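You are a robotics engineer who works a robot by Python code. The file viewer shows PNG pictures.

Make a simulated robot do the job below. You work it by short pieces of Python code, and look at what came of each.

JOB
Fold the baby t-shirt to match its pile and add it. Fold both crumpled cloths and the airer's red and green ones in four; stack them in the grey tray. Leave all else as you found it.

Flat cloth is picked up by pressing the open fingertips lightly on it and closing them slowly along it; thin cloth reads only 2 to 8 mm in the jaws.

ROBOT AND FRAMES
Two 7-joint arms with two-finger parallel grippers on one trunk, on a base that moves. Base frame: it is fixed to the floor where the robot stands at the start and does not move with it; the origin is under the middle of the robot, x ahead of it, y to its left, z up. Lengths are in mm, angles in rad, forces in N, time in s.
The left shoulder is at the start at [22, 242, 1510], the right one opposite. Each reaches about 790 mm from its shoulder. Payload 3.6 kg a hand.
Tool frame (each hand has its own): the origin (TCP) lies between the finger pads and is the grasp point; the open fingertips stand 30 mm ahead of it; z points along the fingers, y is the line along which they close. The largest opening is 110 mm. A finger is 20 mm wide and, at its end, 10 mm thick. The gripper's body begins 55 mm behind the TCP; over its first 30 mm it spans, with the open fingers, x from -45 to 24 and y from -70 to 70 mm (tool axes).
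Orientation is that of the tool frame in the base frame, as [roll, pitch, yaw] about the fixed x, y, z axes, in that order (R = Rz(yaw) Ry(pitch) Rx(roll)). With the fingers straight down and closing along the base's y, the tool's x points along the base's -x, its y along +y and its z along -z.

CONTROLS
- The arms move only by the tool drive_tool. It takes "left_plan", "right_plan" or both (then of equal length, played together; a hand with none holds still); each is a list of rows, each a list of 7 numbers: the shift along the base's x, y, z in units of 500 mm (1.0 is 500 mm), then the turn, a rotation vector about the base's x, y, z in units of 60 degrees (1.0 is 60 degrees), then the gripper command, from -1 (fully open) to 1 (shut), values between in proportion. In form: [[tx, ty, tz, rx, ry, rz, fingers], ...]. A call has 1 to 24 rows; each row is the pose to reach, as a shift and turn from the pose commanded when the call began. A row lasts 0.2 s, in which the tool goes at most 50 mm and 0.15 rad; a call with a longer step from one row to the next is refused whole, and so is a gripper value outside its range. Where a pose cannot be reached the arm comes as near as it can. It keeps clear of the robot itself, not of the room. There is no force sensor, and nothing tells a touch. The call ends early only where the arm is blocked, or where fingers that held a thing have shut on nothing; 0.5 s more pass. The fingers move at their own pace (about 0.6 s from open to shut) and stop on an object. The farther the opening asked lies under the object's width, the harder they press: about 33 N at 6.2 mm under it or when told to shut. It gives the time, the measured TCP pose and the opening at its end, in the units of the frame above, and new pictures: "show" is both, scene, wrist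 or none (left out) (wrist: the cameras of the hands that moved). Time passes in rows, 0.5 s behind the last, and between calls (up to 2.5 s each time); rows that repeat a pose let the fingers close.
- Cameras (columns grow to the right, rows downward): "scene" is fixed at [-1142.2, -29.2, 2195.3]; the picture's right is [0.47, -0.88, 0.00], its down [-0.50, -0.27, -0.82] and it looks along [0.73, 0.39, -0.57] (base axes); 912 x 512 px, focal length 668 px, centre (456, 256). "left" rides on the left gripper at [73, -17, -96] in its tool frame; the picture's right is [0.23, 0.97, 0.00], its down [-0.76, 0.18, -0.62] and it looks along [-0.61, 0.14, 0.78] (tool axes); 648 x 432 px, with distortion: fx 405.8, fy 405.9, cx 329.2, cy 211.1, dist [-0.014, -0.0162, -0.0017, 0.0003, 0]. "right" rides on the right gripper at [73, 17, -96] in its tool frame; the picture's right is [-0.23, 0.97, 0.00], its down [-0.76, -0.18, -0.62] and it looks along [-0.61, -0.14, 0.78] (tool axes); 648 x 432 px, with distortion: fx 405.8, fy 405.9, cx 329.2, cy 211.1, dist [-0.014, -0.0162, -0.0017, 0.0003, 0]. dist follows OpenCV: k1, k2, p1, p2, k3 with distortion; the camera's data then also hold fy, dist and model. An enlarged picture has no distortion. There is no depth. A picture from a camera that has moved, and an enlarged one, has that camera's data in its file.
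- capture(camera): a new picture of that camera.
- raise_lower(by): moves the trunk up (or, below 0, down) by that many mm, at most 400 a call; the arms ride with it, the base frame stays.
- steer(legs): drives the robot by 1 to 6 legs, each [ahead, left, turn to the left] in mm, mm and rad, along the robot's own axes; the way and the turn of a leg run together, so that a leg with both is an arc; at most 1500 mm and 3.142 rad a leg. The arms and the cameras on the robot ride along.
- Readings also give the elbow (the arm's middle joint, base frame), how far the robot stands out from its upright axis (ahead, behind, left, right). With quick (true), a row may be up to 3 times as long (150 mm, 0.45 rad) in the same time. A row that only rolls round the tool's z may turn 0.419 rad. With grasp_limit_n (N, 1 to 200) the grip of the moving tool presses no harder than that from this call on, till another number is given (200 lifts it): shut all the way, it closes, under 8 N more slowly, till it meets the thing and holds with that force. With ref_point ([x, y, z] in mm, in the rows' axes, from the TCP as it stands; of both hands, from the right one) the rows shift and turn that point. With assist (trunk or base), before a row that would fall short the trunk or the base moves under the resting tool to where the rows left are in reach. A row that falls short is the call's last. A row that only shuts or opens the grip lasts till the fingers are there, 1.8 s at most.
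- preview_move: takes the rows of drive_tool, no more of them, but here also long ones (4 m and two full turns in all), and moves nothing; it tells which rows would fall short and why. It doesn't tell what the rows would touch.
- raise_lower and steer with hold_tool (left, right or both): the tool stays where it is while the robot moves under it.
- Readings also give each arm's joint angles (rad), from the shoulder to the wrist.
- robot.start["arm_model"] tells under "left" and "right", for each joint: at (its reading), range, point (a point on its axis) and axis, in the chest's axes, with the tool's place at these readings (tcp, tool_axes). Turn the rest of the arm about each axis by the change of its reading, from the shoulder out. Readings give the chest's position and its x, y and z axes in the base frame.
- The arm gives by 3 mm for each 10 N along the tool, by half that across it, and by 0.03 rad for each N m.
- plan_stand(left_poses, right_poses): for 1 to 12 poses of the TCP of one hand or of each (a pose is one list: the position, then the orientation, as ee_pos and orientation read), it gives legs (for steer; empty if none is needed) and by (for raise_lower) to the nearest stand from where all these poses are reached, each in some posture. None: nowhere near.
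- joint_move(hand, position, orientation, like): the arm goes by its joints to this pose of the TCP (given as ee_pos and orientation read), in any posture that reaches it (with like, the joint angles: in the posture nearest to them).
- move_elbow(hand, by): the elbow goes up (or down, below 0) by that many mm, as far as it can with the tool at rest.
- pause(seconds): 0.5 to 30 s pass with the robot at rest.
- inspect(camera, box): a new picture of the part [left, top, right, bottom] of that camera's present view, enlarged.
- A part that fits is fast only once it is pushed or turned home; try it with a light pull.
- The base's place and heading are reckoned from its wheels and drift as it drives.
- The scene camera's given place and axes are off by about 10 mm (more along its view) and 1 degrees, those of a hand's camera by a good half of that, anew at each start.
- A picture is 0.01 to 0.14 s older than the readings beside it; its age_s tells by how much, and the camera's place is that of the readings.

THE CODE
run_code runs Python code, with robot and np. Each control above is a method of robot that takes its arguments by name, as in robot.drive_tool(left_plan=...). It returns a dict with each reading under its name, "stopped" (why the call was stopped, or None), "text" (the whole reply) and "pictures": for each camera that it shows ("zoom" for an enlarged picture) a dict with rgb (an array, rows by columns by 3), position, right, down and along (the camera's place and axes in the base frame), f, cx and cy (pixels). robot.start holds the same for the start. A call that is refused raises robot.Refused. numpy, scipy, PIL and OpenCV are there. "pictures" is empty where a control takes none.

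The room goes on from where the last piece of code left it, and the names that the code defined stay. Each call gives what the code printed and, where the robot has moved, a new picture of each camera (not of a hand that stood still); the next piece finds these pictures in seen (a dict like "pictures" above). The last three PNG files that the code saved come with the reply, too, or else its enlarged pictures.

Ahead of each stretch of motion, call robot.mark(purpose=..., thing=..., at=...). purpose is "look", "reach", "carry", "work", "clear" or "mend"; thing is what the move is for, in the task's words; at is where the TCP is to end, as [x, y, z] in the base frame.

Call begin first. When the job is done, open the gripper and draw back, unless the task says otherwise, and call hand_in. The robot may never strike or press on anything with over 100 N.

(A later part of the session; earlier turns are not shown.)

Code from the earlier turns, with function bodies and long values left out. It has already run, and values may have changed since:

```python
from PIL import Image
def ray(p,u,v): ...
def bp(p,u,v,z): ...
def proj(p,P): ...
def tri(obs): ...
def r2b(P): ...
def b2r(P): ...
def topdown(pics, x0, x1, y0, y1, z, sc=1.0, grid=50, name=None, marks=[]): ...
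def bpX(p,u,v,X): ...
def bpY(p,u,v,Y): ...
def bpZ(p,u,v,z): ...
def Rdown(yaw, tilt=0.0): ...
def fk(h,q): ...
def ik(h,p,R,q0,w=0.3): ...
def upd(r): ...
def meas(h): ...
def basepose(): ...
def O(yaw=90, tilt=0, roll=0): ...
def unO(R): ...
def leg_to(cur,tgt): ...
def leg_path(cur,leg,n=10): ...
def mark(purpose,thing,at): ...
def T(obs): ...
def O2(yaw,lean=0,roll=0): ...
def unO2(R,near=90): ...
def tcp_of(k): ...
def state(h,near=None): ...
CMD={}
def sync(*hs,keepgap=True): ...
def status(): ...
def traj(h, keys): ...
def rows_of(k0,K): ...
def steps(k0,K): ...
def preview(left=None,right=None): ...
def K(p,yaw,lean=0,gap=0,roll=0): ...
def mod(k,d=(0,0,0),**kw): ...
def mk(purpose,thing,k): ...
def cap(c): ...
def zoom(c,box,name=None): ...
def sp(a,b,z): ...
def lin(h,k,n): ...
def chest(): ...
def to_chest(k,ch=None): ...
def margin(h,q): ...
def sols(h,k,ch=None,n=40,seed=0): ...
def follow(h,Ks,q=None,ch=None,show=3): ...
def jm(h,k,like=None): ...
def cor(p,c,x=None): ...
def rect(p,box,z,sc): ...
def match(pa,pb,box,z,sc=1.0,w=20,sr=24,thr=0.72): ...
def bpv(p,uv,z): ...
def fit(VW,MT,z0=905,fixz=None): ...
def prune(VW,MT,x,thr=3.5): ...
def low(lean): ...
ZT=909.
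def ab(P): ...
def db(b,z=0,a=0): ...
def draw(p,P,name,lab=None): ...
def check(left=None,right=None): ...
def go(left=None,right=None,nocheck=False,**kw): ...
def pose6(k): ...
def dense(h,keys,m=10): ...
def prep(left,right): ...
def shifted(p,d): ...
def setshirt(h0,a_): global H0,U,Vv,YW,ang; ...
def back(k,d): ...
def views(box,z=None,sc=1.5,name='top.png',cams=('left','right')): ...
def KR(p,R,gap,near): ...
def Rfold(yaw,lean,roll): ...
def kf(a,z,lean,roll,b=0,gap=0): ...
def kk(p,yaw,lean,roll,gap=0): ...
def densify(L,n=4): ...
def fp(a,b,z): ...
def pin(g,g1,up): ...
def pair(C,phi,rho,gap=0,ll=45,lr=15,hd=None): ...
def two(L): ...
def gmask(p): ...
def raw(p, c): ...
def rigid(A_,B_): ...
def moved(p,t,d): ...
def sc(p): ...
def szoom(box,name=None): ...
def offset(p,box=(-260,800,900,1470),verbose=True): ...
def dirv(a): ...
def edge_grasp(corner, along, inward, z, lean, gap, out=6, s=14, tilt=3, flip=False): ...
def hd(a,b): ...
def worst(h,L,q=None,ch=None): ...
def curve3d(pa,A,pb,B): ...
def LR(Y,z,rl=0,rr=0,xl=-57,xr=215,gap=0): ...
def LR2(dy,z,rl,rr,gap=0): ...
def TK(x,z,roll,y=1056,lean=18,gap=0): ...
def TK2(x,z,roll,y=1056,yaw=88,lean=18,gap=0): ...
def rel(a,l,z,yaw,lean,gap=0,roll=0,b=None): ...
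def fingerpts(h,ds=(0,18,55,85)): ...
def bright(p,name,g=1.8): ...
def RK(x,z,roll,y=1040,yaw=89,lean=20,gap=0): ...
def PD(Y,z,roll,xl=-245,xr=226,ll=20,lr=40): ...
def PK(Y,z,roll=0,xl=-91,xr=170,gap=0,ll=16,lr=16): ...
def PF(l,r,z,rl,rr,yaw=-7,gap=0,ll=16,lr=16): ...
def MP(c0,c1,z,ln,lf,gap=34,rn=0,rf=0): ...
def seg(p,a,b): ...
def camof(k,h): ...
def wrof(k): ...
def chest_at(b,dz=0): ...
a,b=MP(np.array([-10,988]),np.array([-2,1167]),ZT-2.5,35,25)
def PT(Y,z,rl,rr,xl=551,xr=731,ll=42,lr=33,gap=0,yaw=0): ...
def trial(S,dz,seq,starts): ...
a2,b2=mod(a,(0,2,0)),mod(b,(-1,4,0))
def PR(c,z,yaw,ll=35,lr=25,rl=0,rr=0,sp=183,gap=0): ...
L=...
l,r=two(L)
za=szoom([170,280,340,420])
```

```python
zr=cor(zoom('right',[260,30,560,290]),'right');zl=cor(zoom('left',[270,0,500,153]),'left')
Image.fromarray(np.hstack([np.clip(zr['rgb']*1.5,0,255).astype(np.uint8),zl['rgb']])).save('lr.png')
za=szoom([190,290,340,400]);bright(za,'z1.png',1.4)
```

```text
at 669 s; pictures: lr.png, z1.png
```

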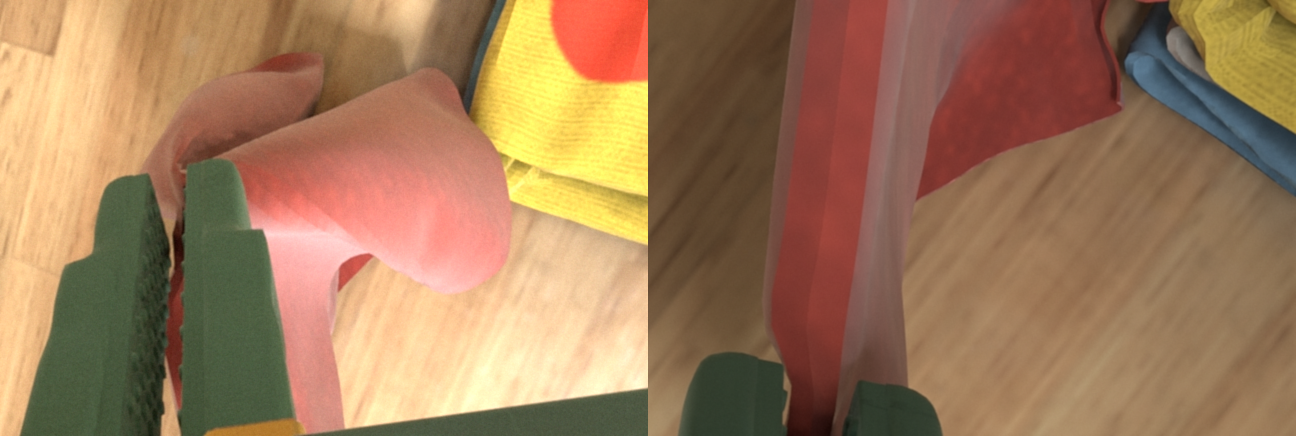

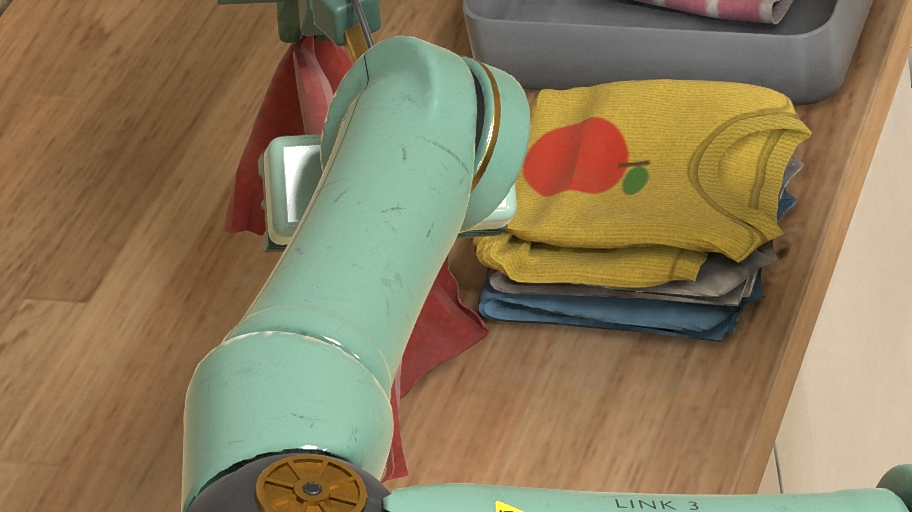

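```python
print(T([(za,487,333),(zl,473,107)]))
print(T([(za,403,397),(zl,272,198)]))
for uv in [(405,478),(385,483),(228,232),(262,238)]:
    print(uv,[bpZ(za,*uv,ZT+z).round() for z in (90,110,130)])
for uv in [(322,60),(435,70),(470,110),(510,220),(450,293),(370,257),(150,160)]:
    print('R',uv,[bpZ(zr,*uv,ZT+z).round() for z in (100,120,150)])
```

```text
(array([ 241.9, 1080.9,  907.9]), [2.0, 2.0])
(array([ 174.6, 1110.4,  916.5]), [2.1, 2.1])
(405, 478) [array([  39., 1042.,  999.]), array([  20., 1032., 1019.]), array([   2., 1021., 1039.])]
(385, 483) [array([  34., 1051.,  999.]), array([  16., 1041., 1019.]), array([  -2., 1030., 1039.])]
(228, 232) [array([ 213., 1212.,  999.]), array([ 192., 1199., 1019.]), array([ 171., 1186., 1039.])]
(262, 238) [array([ 211., 1190.,  999.]), array([ 189., 1178., 1019.]), array([ 168., 1165., 1039.])]
R (322, 60) [array([ 271., 1142., 1009.]), array([ 269., 1138., 1029.]), array([ 265., 1131., 1059.])]
R (435, 70) [array([ 279., 1100., 1009.]), array([ 276., 1099., 1029.]), array([ 272., 1097., 1059.])]
R (470, 110) [array([ 269., 1083., 1009.]), array([ 267., 1082., 1029.]), array([ 264., 1082., 1059.])]
R (510, 220) [array([ 236., 1054., 1009.]), array([ 237., 1056., 1029.]), array([ 237., 1059., 1059.])]
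R (450, 293) [array([ 203., 1062., 1009.]), array([ 205., 1064., 1029.]), array([ 210., 1066., 1059.])]
R (370, 257) [array([ 205., 1096., 1009.]), array([ 207., 1095., 1029.]), array([ 211., 1093., 1059.])]
R (150, 160) [array([ 211., 1200., 1009.]), array([ 213., 1191., 1029.]), array([ 216., 1179., 1059.])]
at 669 s; pictures: none, as the robot has not moved
```

```python
L=[(4,PR((60,1065),215,17,38,29,12,12)),(4,PR((0,1050),150,4,36,27,8,8)),(3,PR((-12,1090),108,0,34,25,16,16)),(4,PR((-18,1165),28,0,32,22,32,32))]
l,r=two(L)
print(worst('left',[CMD['left']]+[k for n,k in l]),worst('right',[CMD['right']]+[k for n,k in r]))
print(check(l,r))
```

```text
(0, np.float64(0.48), np.float64(-326.0)) (0, np.float64(0.12), np.float64(384.0))
every row is in reach
at 669 s; pictures: scene
```

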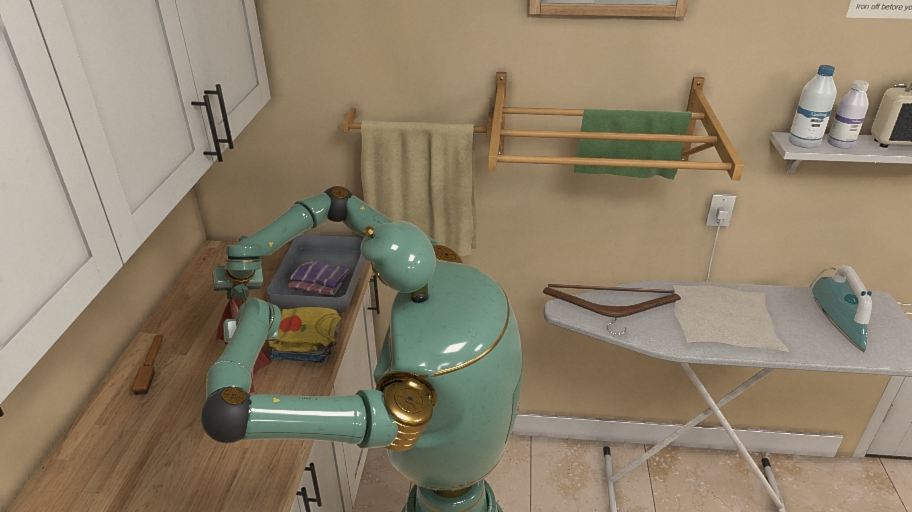

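```python
mk('mend','red cloth',r[-1][1])
go(l[:2],r[:2])
za=szoom([170,320,350,450]);bright(za,'z1.png',1.4)
```

```text
t 671.3 stopped None base [ 39.5 546.3  90.2] chest [  40.7  583.6 1237.3]
  left tip [ -91.5 1042.7 1057.9   -1.6   35.5   10.     7.3] err [-0.2 -0.9 -1.1  0.2 -0.1  0.1] elbow [-430.3  813.2 1266. ] q [1.85, 0.92, -1.8, 1.86, -1.48, 1.01, -1.0]
  right tip [  90.5 1056.9 1058.3   -0.2   26.6    9.     6.5] err [-0.8  0.5 -0.7 -0.1 -0.1  0. ] elbow [ 255.8  908.4 1297.9] q [1.9, 0.01, -1.83, 1.32, -2.37, 2.23, 2.0]
at 672 s; pictures: scene, right, left, z1.png
```

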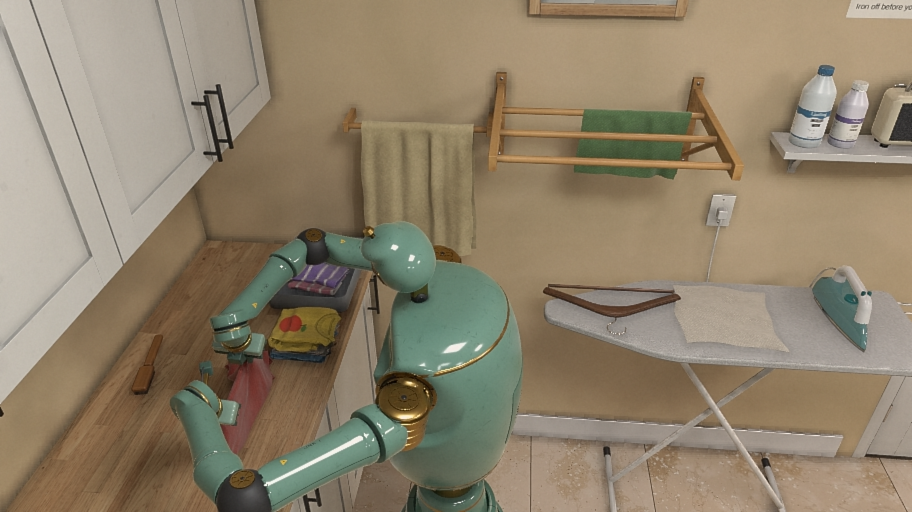

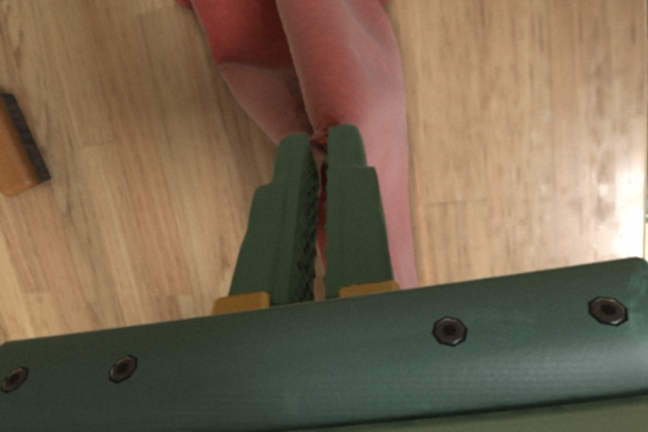

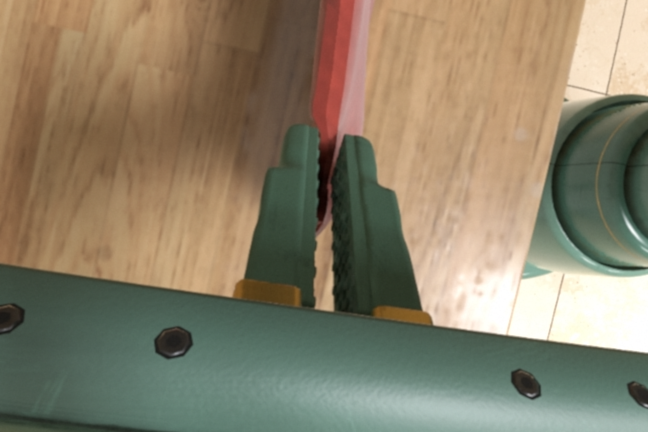

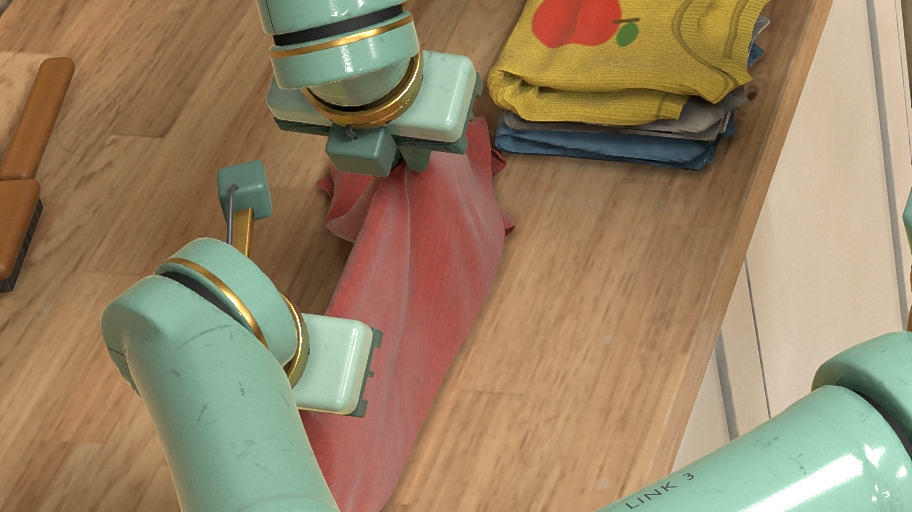

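```python
L=[(3,PR((-14,1090),108,0,34,25,16,16)),(4,PR((-24,1168),26,0,32,22,32,32))]
l,r=two(L)
mk('mend','red cloth',r[-1][1])
go(l,r,quiet=True)
L0,R0=CMD['left'].copy(),CMD['right'].copy()
gD,nD=edge_grasp(np.array([-128,1020]),92,-1,ZT-2,28,32,out=6.5,s=6)
l=[(3,mod(back(L0,5),gap=30)),(2,mod(back(L0,55),gap=30)),(5,kk([-290,1080,ZT+130],30,25,15,32)),(4,kk([-345,1020,ZT+150],55,22,0,32))]
r=[(3,mod(back(R0,5),gap=30)),(2,mod(back(R0,55),gap=30)),(5,kk([10,1070,ZT+130],50,26,10,32)),(4,mod(gD,(8,-15,85)))]
print(worst('left',[CMD['left']]+[k for n,k in l]),worst('right',[CMD['right']]+[k for n,k in r]+[gD]))
mk('mend','red cloth',gD)
go(l,r)
P=views((-240,60,940,1220),ZT+3,2.2,cams=('right','scene'))
```

```text
(0, np.float64(0.62), np.float64(-391.0)) (0, np.float64(0.04), np.float64(246.0))
t 678.7 stopped None base [ 39.6 546.3  90.2] chest [  41.1  584.3 1235.2]
  left tip [-344.7 1019.6 1058.    54.9   21.8    0.3   31.2] err [ 0.3 -0.4 -1.  -0.1 -0.2  0.3] elbow [-502.8  684.2 1255.9] q [2.07, 1.39, -1.92, 1.9, -1.86, 1.43, -0.53]
  right tip [-111.1 1020.2  996.2   93.6   27.8   -3.5   32. ] err [-0.1  0.  -0.5  0.  -0.2 -0.1] elbow [ 154.7  885.4 1281.9] q [1.89, -0.34, -1.93, 1.32, -2.21, 1.53, 1.23]
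at 679 s; pictures: scene, right, left, top.png
```

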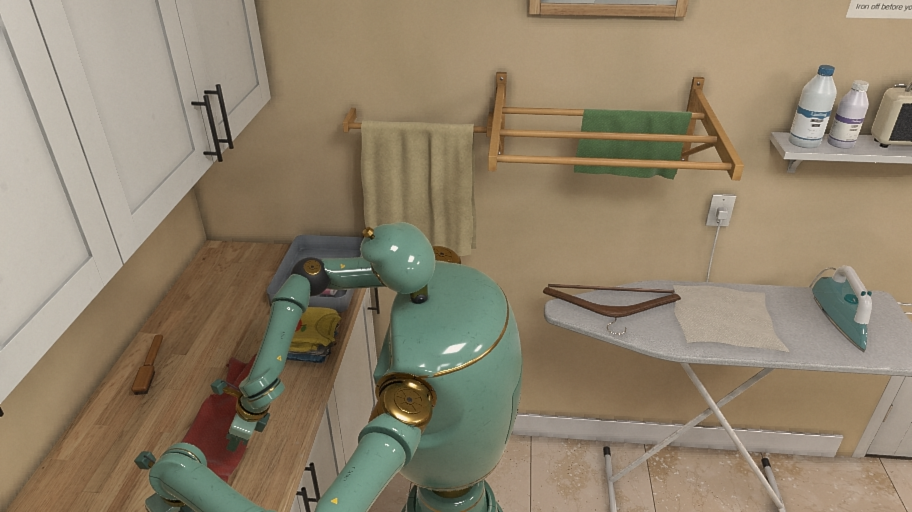

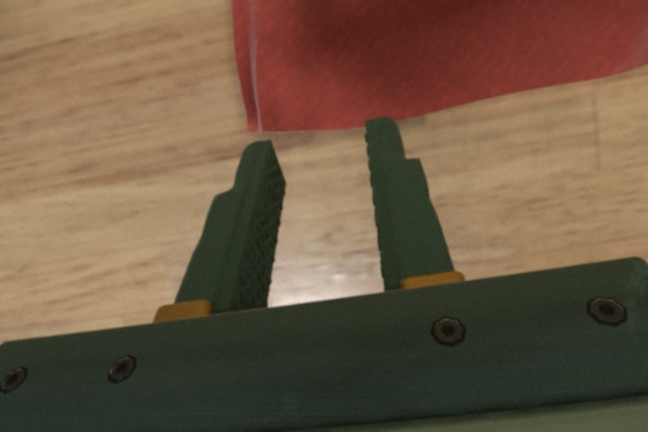

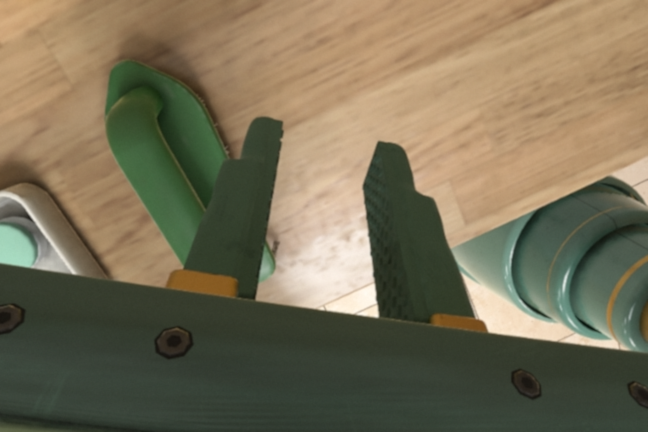

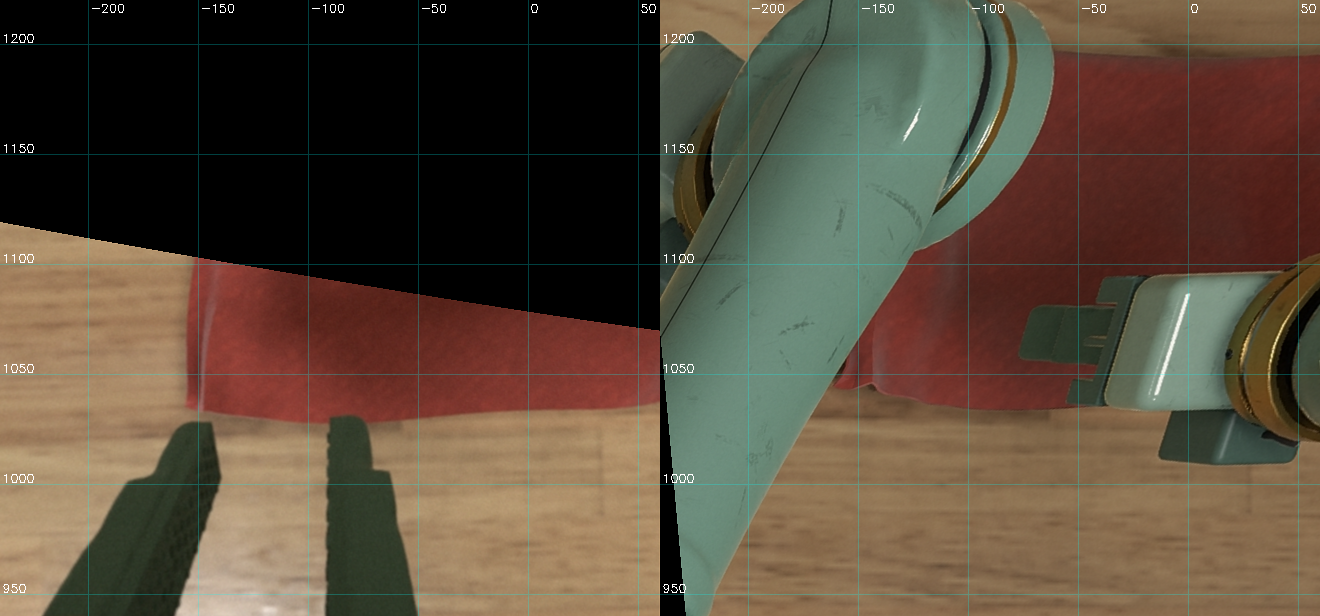

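```python
zr=cor(zoom('right',[190,10,400,150]),'right');bright(zr,'z2.png',1.5)
za=szoom([170,430,310,505]);bright(za,'z1.png',1.5)
```

```text
at 679 s; pictures: z2.png, z1.png
```

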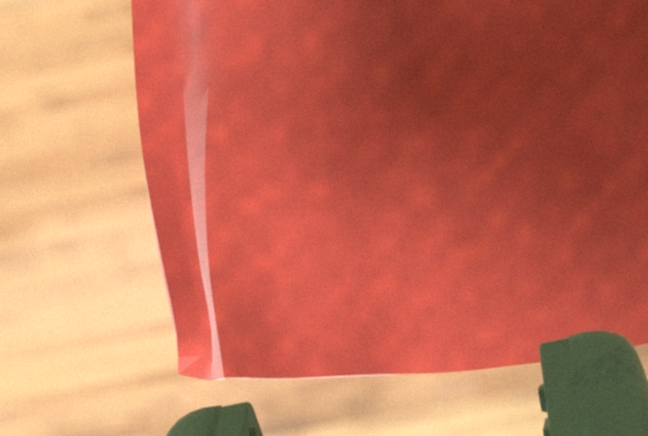

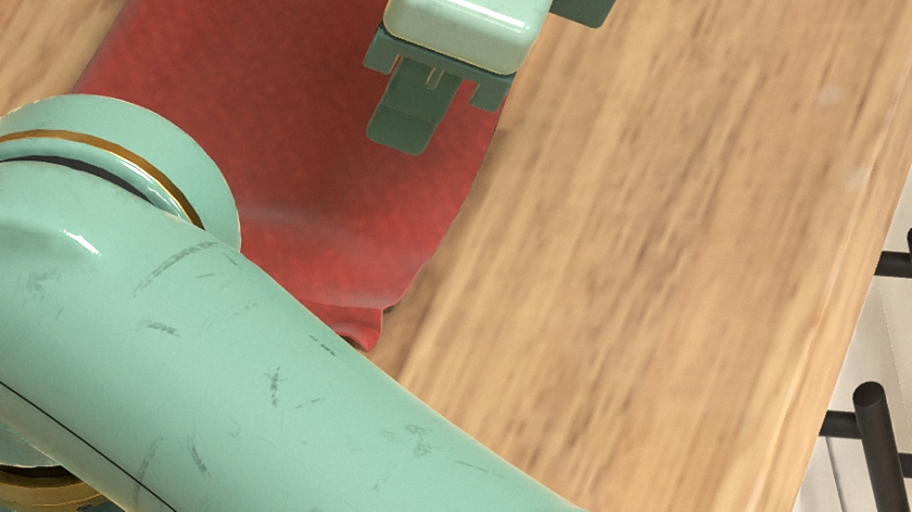

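```python
gD,nD=edge_grasp(np.array([-155,1034]),91,-1,ZT-2,30,29,out=7,s=6)
print(gD.round(1),worst('right',[CMD['right'],gD]))
mk('mend','red cloth',gD)
go(None,[(3,mod(gD,(0,0,14))),(2,gD),(5,mod(gD,7*nD,gap=0)),(3,mod(gD,7*nD+[4,8,45],gap=0))])
za=szoom([170,420,310,505]);bright(za,'z1.png',1.5)
```

```text
[-147.8 1048.8  912.    92.7   30.    -3.5   29. ] (20, np.float64(0.04), np.float64(155.0))
Traceback (most recent call last):
  File "code266", line 4, in <module>
    go(None,[(3,mod(gD,(0,0,14))),(2,gD),(5,mod(gD,7*nD,gap=0)),(3,mod(gD,7*nD+[4,8,45],gap=0))])
    ~~^^^^^^^^^^^^^^^^^^^^^^^^^^^^^^^^^^^^^^^^^^^^^^^^^^^^^^^^^^^^^^^^^^^^^^^^^^^^^^^^^^^^^^^^^^^
  File "code33", line 10, in go
    if 'every row is in reach' not in t: raise RuntimeError('not run: '+t)
                                         ^^^^^^^^^^^^^^^^^^^^^^^^^^^^^^^^^
RuntimeError: not run: right hand would fall short: row 3, 4, 5, 6, 7, 8, 9, 10, 11 (row 3: joint 2, 5 at its end (1 is at the shoulder); short by 18.0 mm and 0.0 rad; another posture of the arm reaches the last pose; with assist the robot looks for a place from which the rows are in reach)
at 679 s; pictures: scene
```

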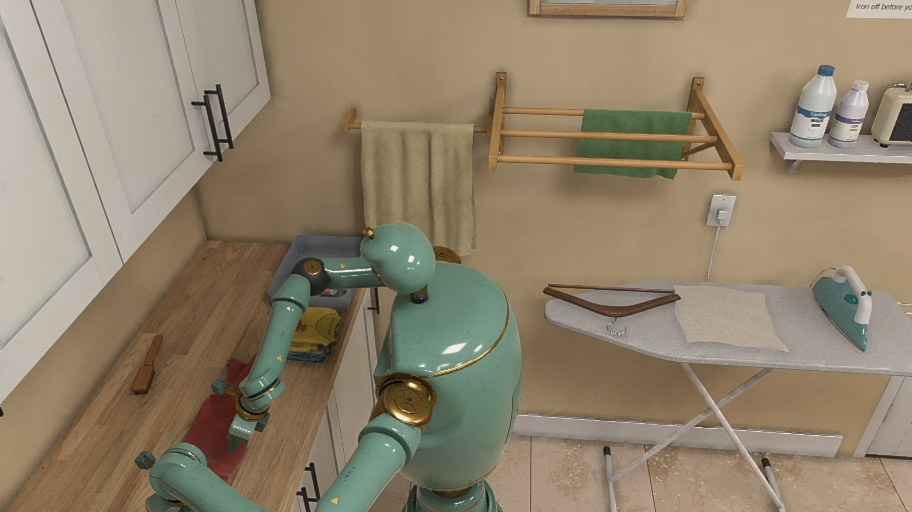

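```python
for al in (100,108,115,122):
    for lean in (20,28,35):
        g_,n_=edge_grasp(np.array([-155,1034]),al,-1,ZT-2,lean,29,out=8,s=7)
        print(al,lean,worst('right',[CMD['right'],g_]),check(None,[(3,mod(g_,(0,0,14))),(2,g_)])[:60])
```

```text
100 20 (21, np.float64(0.04), np.float64(155.0)) right hand would fall short: row 2, 3, 4, 5 (row 2: joint 2 
100 28 (10, np.float64(0.04), np.float64(155.0)) every row is in reach
100 35 (5, np.float64(0.04), np.float64(155.0)) every row is in reach
108 20 (15, np.float64(0.04), np.float64(155.0)) right hand would fall short: row 3, 4, 5, 6 (row 3: joint 2 
108 28 (1, np.float64(0.04), np.float64(155.0)) every row is in reach
108 35 (0, np.float64(0.04), np.float64(155.0)) every row is in reach
115 20 (10, np.float64(0.04), np.float64(155.0)) right hand would fall short: row 5, 6 (row 5: joint 2 at its
115 28 (0, np.float64(0.04), np.float64(155.0)) every row is in reach
115 35 (0, np.float64(0.04), np.float64(155.0)) every row is in reach
122 20 (5, np.float64(0.04), np.float64(155.0)) every row is in reach
122 28 (0, np.float64(0.05), np.float64(155.0)) every row is in reach
122 35 (0, np.float64(0.07), np.float64(161.0)) every row is in reach
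at 679 s; pictures: scene
```

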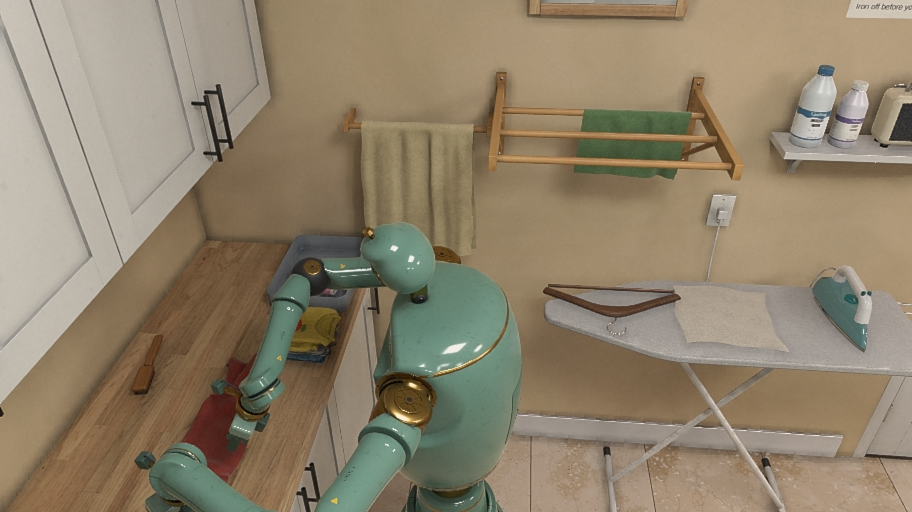

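```python
gD,nD=edge_grasp(np.array([-155,1034]),108,-1,ZT-2,32,29,out=7,s=4)
print(gD.round(1),worst('right',[CMD['right'],gD]))
mk('mend','red cloth',gD)
go(None,[(3,mod(gD,(0,0,14))),(2,gD),(5,mod(gD,7*nD,gap=0)),(3,mod(gD,7*nD+[4,8,45],gap=0))])
za=szoom([170,420,310,505]);bright(za,'z1.png',1.5)
```

```text
[-151.7 1048.2  912.3  109.9   32.    -3.5   29. ] (0, np.float64(0.04), np.float64(155.0))
t 682.4 stopped None base [ 39.5 546.3  90.2] chest [  40.6  584.  1235.2]
  left tip [-345.2 1019.3 1058.1   54.9   21.9    0.2   31.2] err [-0.2 -0.7 -0.9 -0.1 -0.1  0.2] elbow [-502.8  684.2 1255.9] q [2.07, 1.39, -1.92, 1.9, -1.86, 1.43, -0.53]
  right tip [-141.9 1058.4  957.4  109.8   32.    -3.5    3.1] err [-0.8  0.1  0.1 -0.   0.1  0. ] elbow [ 151.4  887.7 1242.9] q [1.75, -0.35, -1.99, 1.18, -2.28, 1.27, 1.05]
at 683 s; pictures: scene, right, z1.png
```

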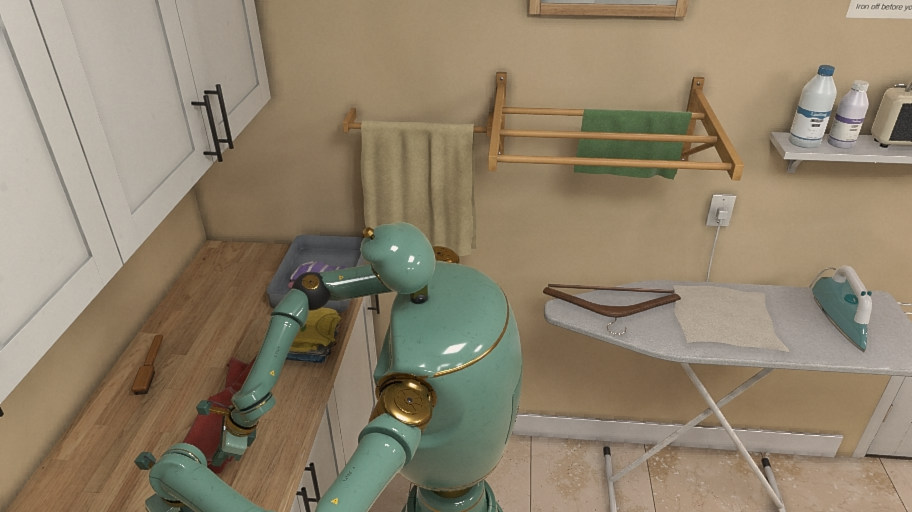

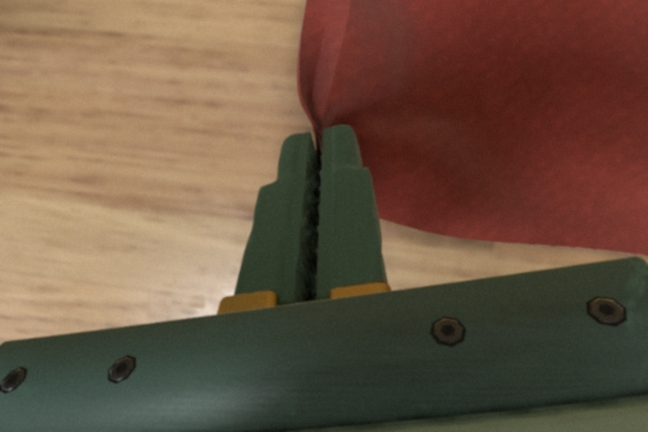

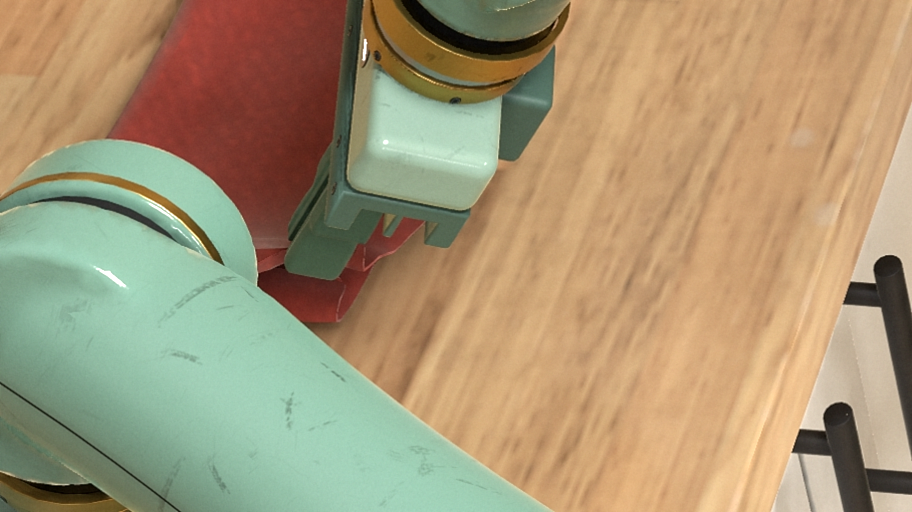

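```python
A=bpZ(za,340,322,ZT+3);print(A)
gA,nA=edge_grasp(np.array([-135,1055]),88,-1,ZT-2,28,32,out=7,s=6)
r=[(3,kk([-95,1095,ZT+115],122,30,-6,0)),(4,kk([0,1140,ZT+150],145,30,-18,0)),(3,kk([15,1145,ZT+150],150,30,-20,0))]
l=[(3,kk([-300,1020,ZT+145],62,24,0,32)),(4,kk([-190,1035,ZT+110],80,27,-2,32)),(3,mod(gA,(-8,-10,70)))]
print(worst('left',[CMD['left']]+[k for n,k in l]),worst('right',[CMD['right']]+[k for n,k in r]))
mk('mend','red cloth',gA)
go(l,r)
P=views((-220,20,960,1200),ZT+4,2.6,cams=('left','scene'))
```

```text
[-134.9 1072.7  912. ]
(0, np.float64(0.35), np.float64(-404.0)) (0, np.float64(0.06), np.float64(326.0))
t 685.2 stopped None base [ 39.5 546.3  90.2] chest [  41.   583.3 1237.9]
  left tip [-133.2 1059.4  980.4   89.4   27.8   -3.    31.2] err [ 0.3 -0.1 -1.3 -0.2 -0.2  0.4] elbow [-400.4  842.6 1253.1] q [1.79, 0.78, -1.91, 2.04, -2.48, 1.33, 1.03]
  right tip [  14.8 1145.3 1058.8  160.7   28.3  -22.6    3.1] err [-0.2  0.3 -0.2 -0.5  0.3  0.2] elbow [ 326.8  903.2 1309.9] q [1.95, 0.23, -1.95, 1.51, -2.05, 0.99, 0.05]
at 686 s; pictures: scene, right, left, top.png
```

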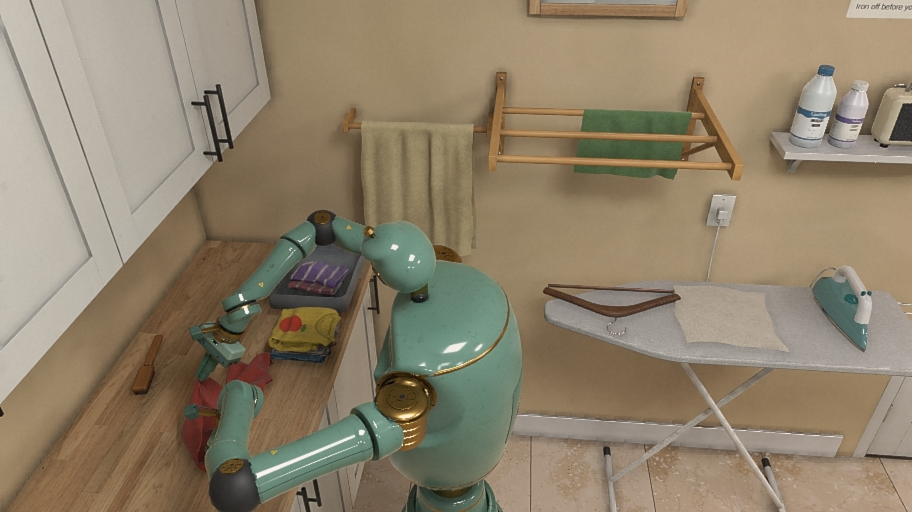

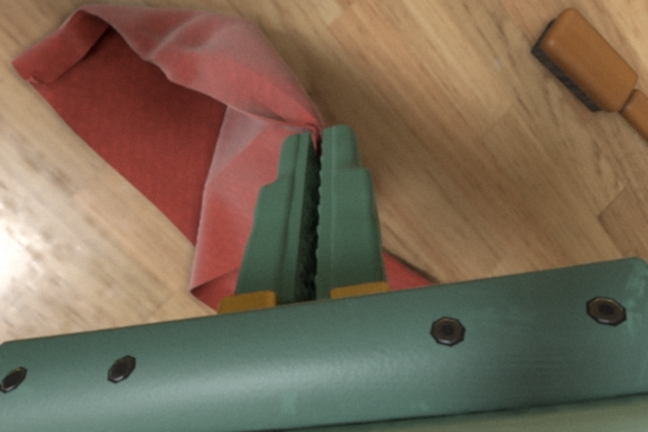

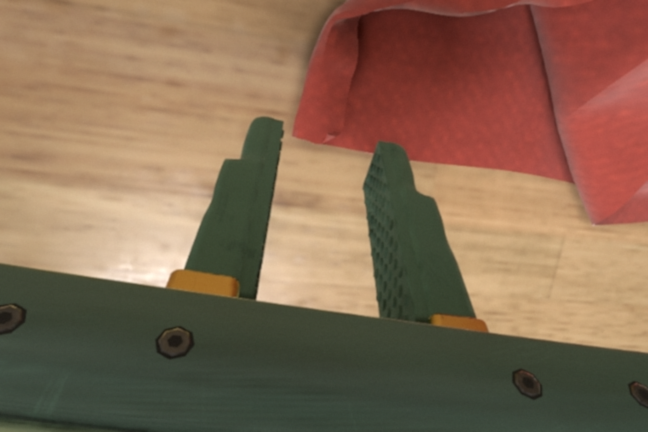

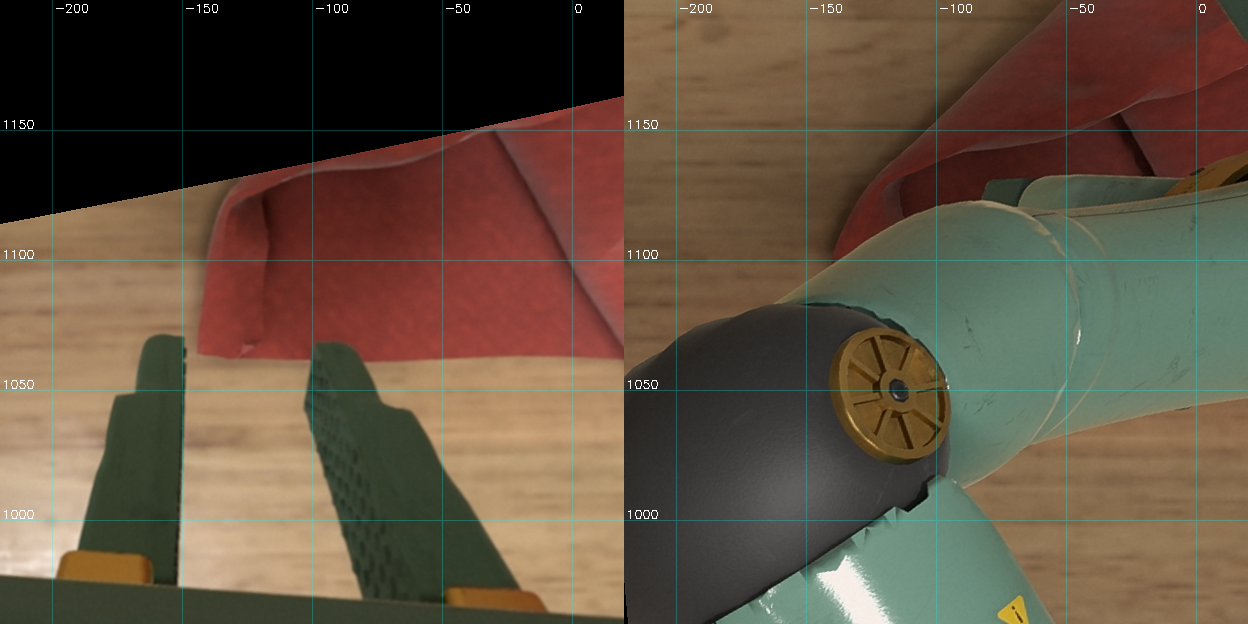

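```python
zl=cor(zoom('left',[260,10,440,160]),'left');zr=cor(zoom('right',[0,0,150,110]),'right')
Image.fromarray(np.hstack([np.clip(zl['rgb']*1.15,0,255).astype(np.uint8),np.clip(zr['rgb']*1.3,0,255).astype(np.uint8)])).save('lr.png')
```

```text
at 686 s; pictures: lr.png
```

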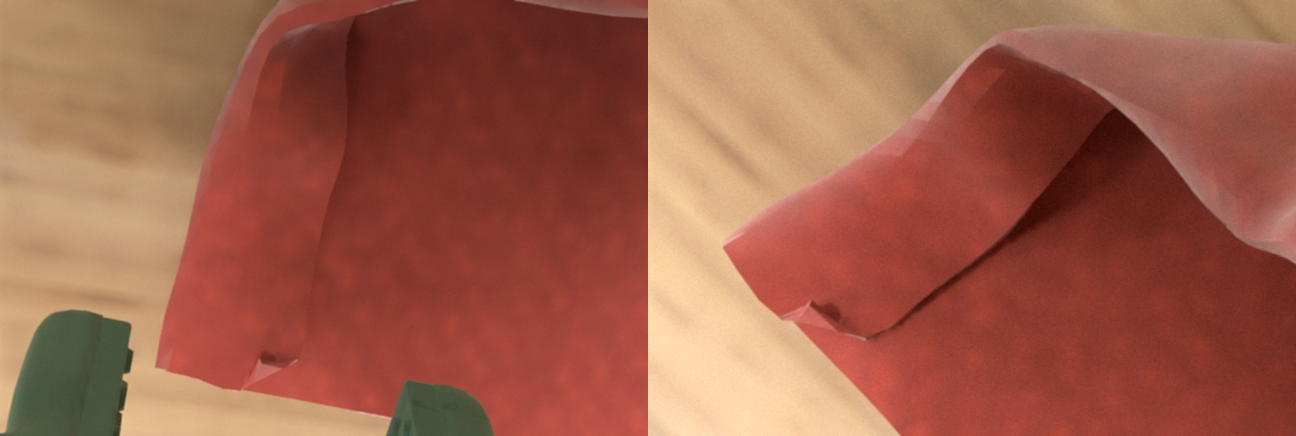

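```python
print('crease corner',T([(zl,157,367),(zr,75,246)]))
print('kink',T([(zl,258,360),(zr,163,301)]))
print('flap corner',T([(zl,298,361),(zr,220,338)]))
print('base pt',T([(zl,242,389),(zr,135,319)]))
```

```text
crease corner (array([-142.2, 1061.8,  902.7]), [2.3, 2.3])
kink (array([-125.1, 1066.3,  909.2]), [1.8, 1.8])
flap corner (array([-117.2, 1067.6,  905.4]), [1.5, 1.5])
base pt (array([-126.8, 1060.6,  906.4]), [1.9, 1.9])
at 686 s; pictures: none, as the robot has not moved
```

```python
gA,nA=edge_grasp(np.array([-143,1063]),86,-1,ZT-2,26,30,out=7,s=6)
print(gA.round(1))
mk('mend','red cloth',gA)
go([(2,mod(gA,(0,0,14))),(2,gA),(5,mod(gA,7*nA,gap=0)),(2,mod(gA,7*nA+[0,0,30],gap=0))],None)
```

```text
[-134.  1077.4  911.4   87.5   26.    -3.3   30. ]
t 694.3 stopped None base [ 39.5 546.3  90.2] chest [  41.   583.4 1236.2]
  left tip [-127.3 1076.5  941.    87.3   25.7   -3.4    2.3] err [-0.3 -0.4 -0.4 -0.2 -0.3 -0.1] elbow [-387.7  854.6 1232.2] q [1.71, 0.73, -1.92, 1.91, -2.44, 1.23, 0.98]
  right tip [  14.7 1145.3 1058.9  160.6   28.3  -22.6    3.1] err [-0.3  0.3 -0.1 -0.6  0.3  0.2] elbow [ 326.8  904.2 1310. ] q [1.96, 0.23, -1.94, 1.51, -2.04, 0.99, 0.05]
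at 694 s; pictures: scene, left
```

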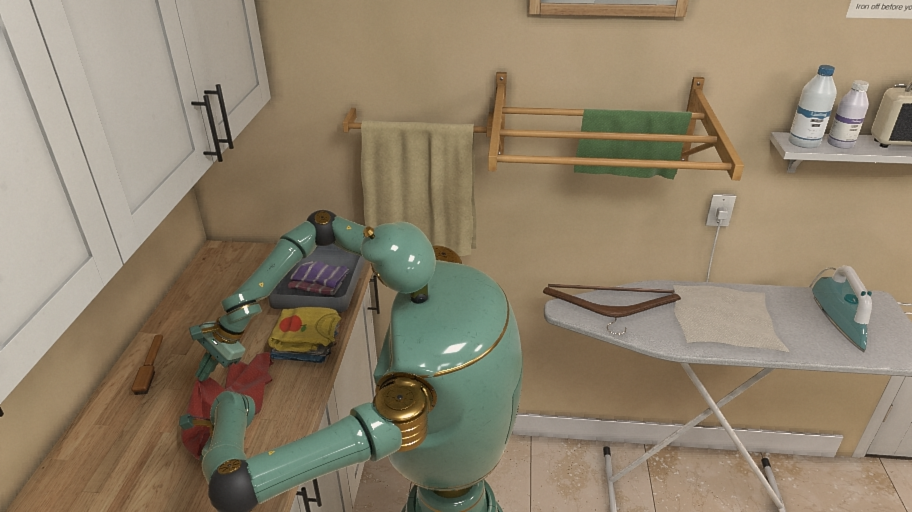

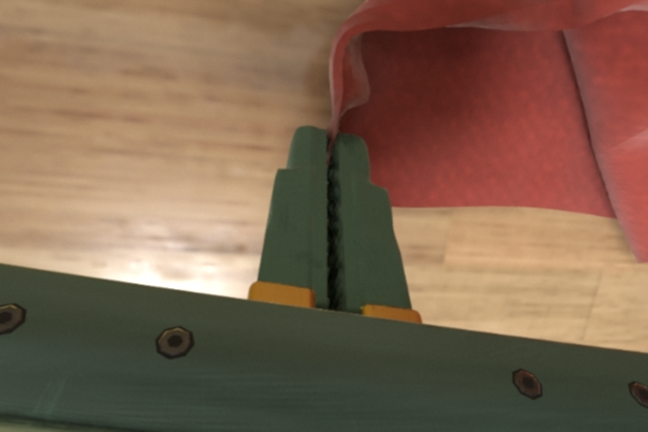

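```python
l=[(5,kk([-125,1072,ZT+195],55,22,4,0)),(5,kk([-106,1035,ZT+370],20,17,12,0)),(4,kk([-92,975,ZT+485],0,16,14,0))]
r=[(5,kk([70,1122,ZT+235],166,24,-18,0)),(5,kk([138,1050,ZT+385],177,18,-16,0)),(4,kk([162,975,ZT+495],180,16,-14,0))]
print(worst('left',[CMD['left']]+[k for n,k in l]),worst('right',[CMD['right']]+[k for n,k in r]))
mk('mend','red cloth',r[-1][1])
go(l,r)
za=szoom([170,210,380,450]);bright(za,'z1.png',1.3)
zl=cor(zoom('left',[220,0,460,160]),'left');zr=cor(zoom('right',[190,0,430,160]),'right')
Image.fromarray(np.hstack([zl['rgb'],zr['rgb']])).save('lr.png')
```

```text
(0, np.float64(0.37), np.float64(-350.0)) (0, np.float64(0.29), np.float64(423.0))
t 698.3 stopped None base [ 39.5 546.3  90.2] chest [  41.   583.3 1237.2]
  left tip [ -91.9  974.9 1393.4   -3.8   15.6   14.6    2.3] err [ 0.1 -0.1 -0.6  0.2  0.1  0. ] elbow [-350.7  768.2 1455.1] q [2.62, 0.59, -1.71, 1.46, -1.52, 2.03, -1.3]
  right tip [ 161.6  974.4 1404.7  183.8   15.5  -14.6    3.1] err [-0.4 -0.6  0.7 -0.2 -0.  -0. ] elbow [ 416.5  757.2 1471.8] q [2.69, 0.53, -1.81, 1.41, -1.42, 1.99, -1.32]
at 701 s; pictures: scene, right, left, z1.png, lr.png
```

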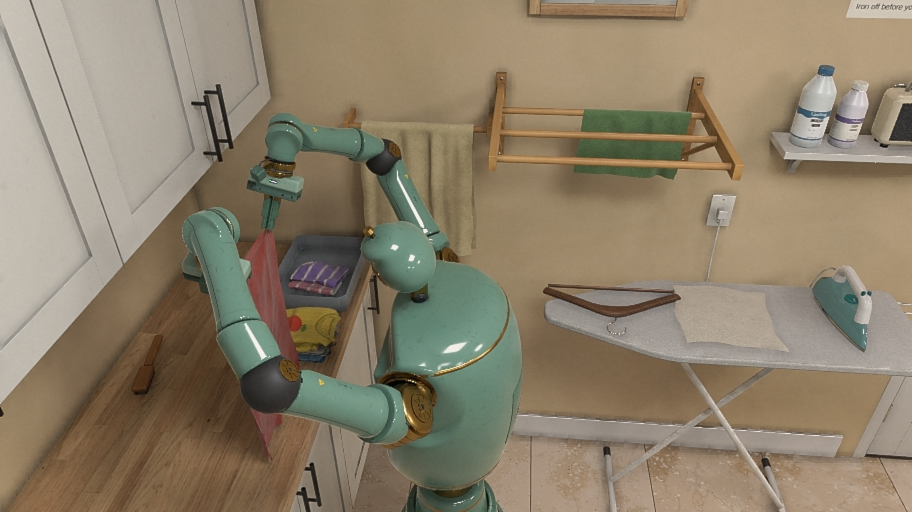

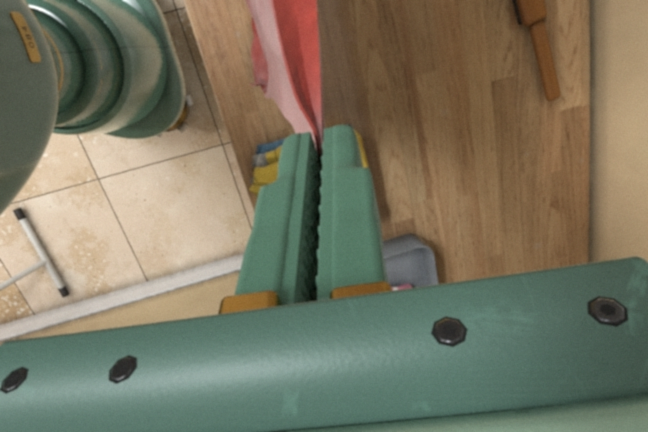

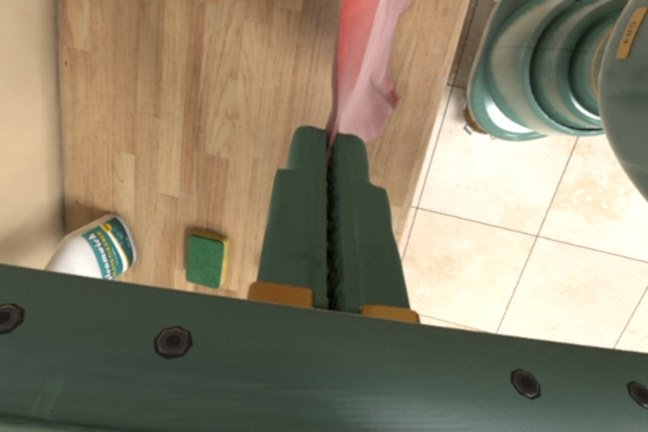

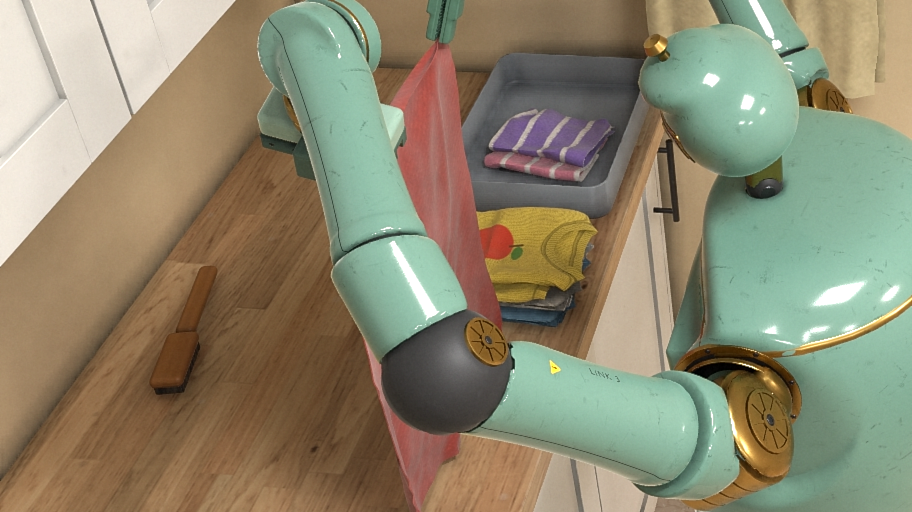

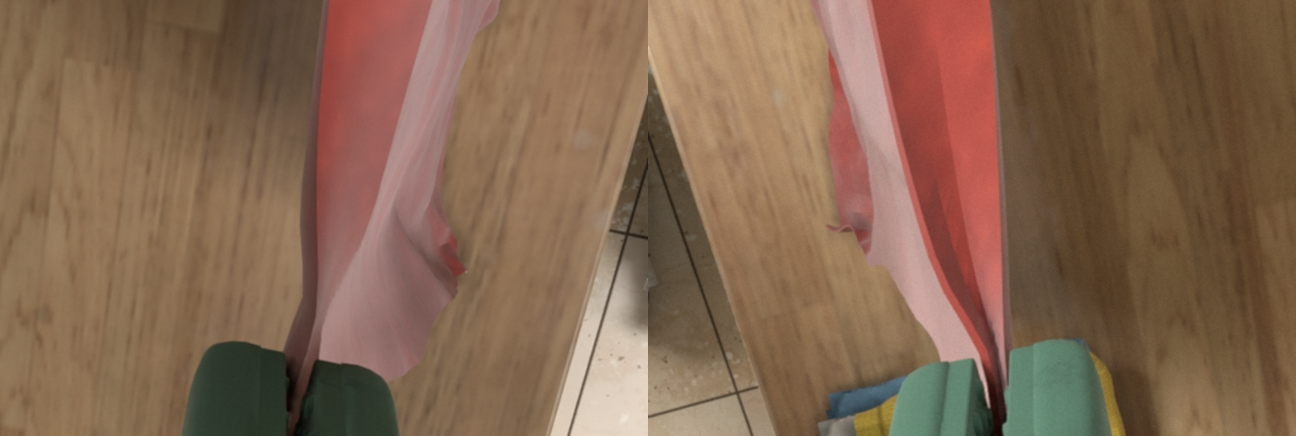

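```python
def PK(Y,z,roll=0,xl=-104,xr=165,gap=0,ll=17,lr=17,dz=-10):
    return (kk([xl,Y,ZT+z+dz],0,ll,roll,gap),kk([xr,Y,ZT+z],180,lr,-roll,gap))
L=[(4,PK(862,495,6,-98,164)),(4,PK(850,410,4))]
l,r=two(L)
print(worst('left',[CMD['left']]+[k for n,k in l]),worst('right',[CMD['right']]+[k for n,k in r]))
mk('mend','red cloth',r[-1][1])
go(l,r)
zl=cor(zoom('left',[220,0,460,160]),'left');zr=cor(zoom('right',[190,0,430,160]),'right')
Image.fromarray(np.hstack([zl['rgb'],zr['rgb']])).save('lr.png')
za=szoom([220,240,370,335]);bright(za,'z1.png',1.3)
```

```text
(0, np.float64(0.25), np.float64(-350.0)) (0, np.float64(0.17), np.float64(484.0))
t 703.2 stopped None base [ 39.5 546.3  90.2] chest [  41.2  583.1 1238. ]
  left tip [-102.5  848.3 1309.2   -1.5   17.     4.5    2.1] err [ 1.5 -1.7  0.2 -0.3  0.1  0.3] elbow [-419.9  751.  1403.9] q [2.52, 0.87, -1.51, 2.03, -1.37, 1.95, -0.89]
  right tip [ 164.1  848.9 1318.8  181.1   17.3   -4.4    3.1] err [-0.9 -1.1 -0.2 -0.1  0.3 -0.2] elbow [ 485.2  762.7 1412.9] q [2.5, 0.8, -1.47, 1.99, -1.37, 1.95, -0.84]
at 706 s; pictures: scene, right, left, lr.png, z1.png
```

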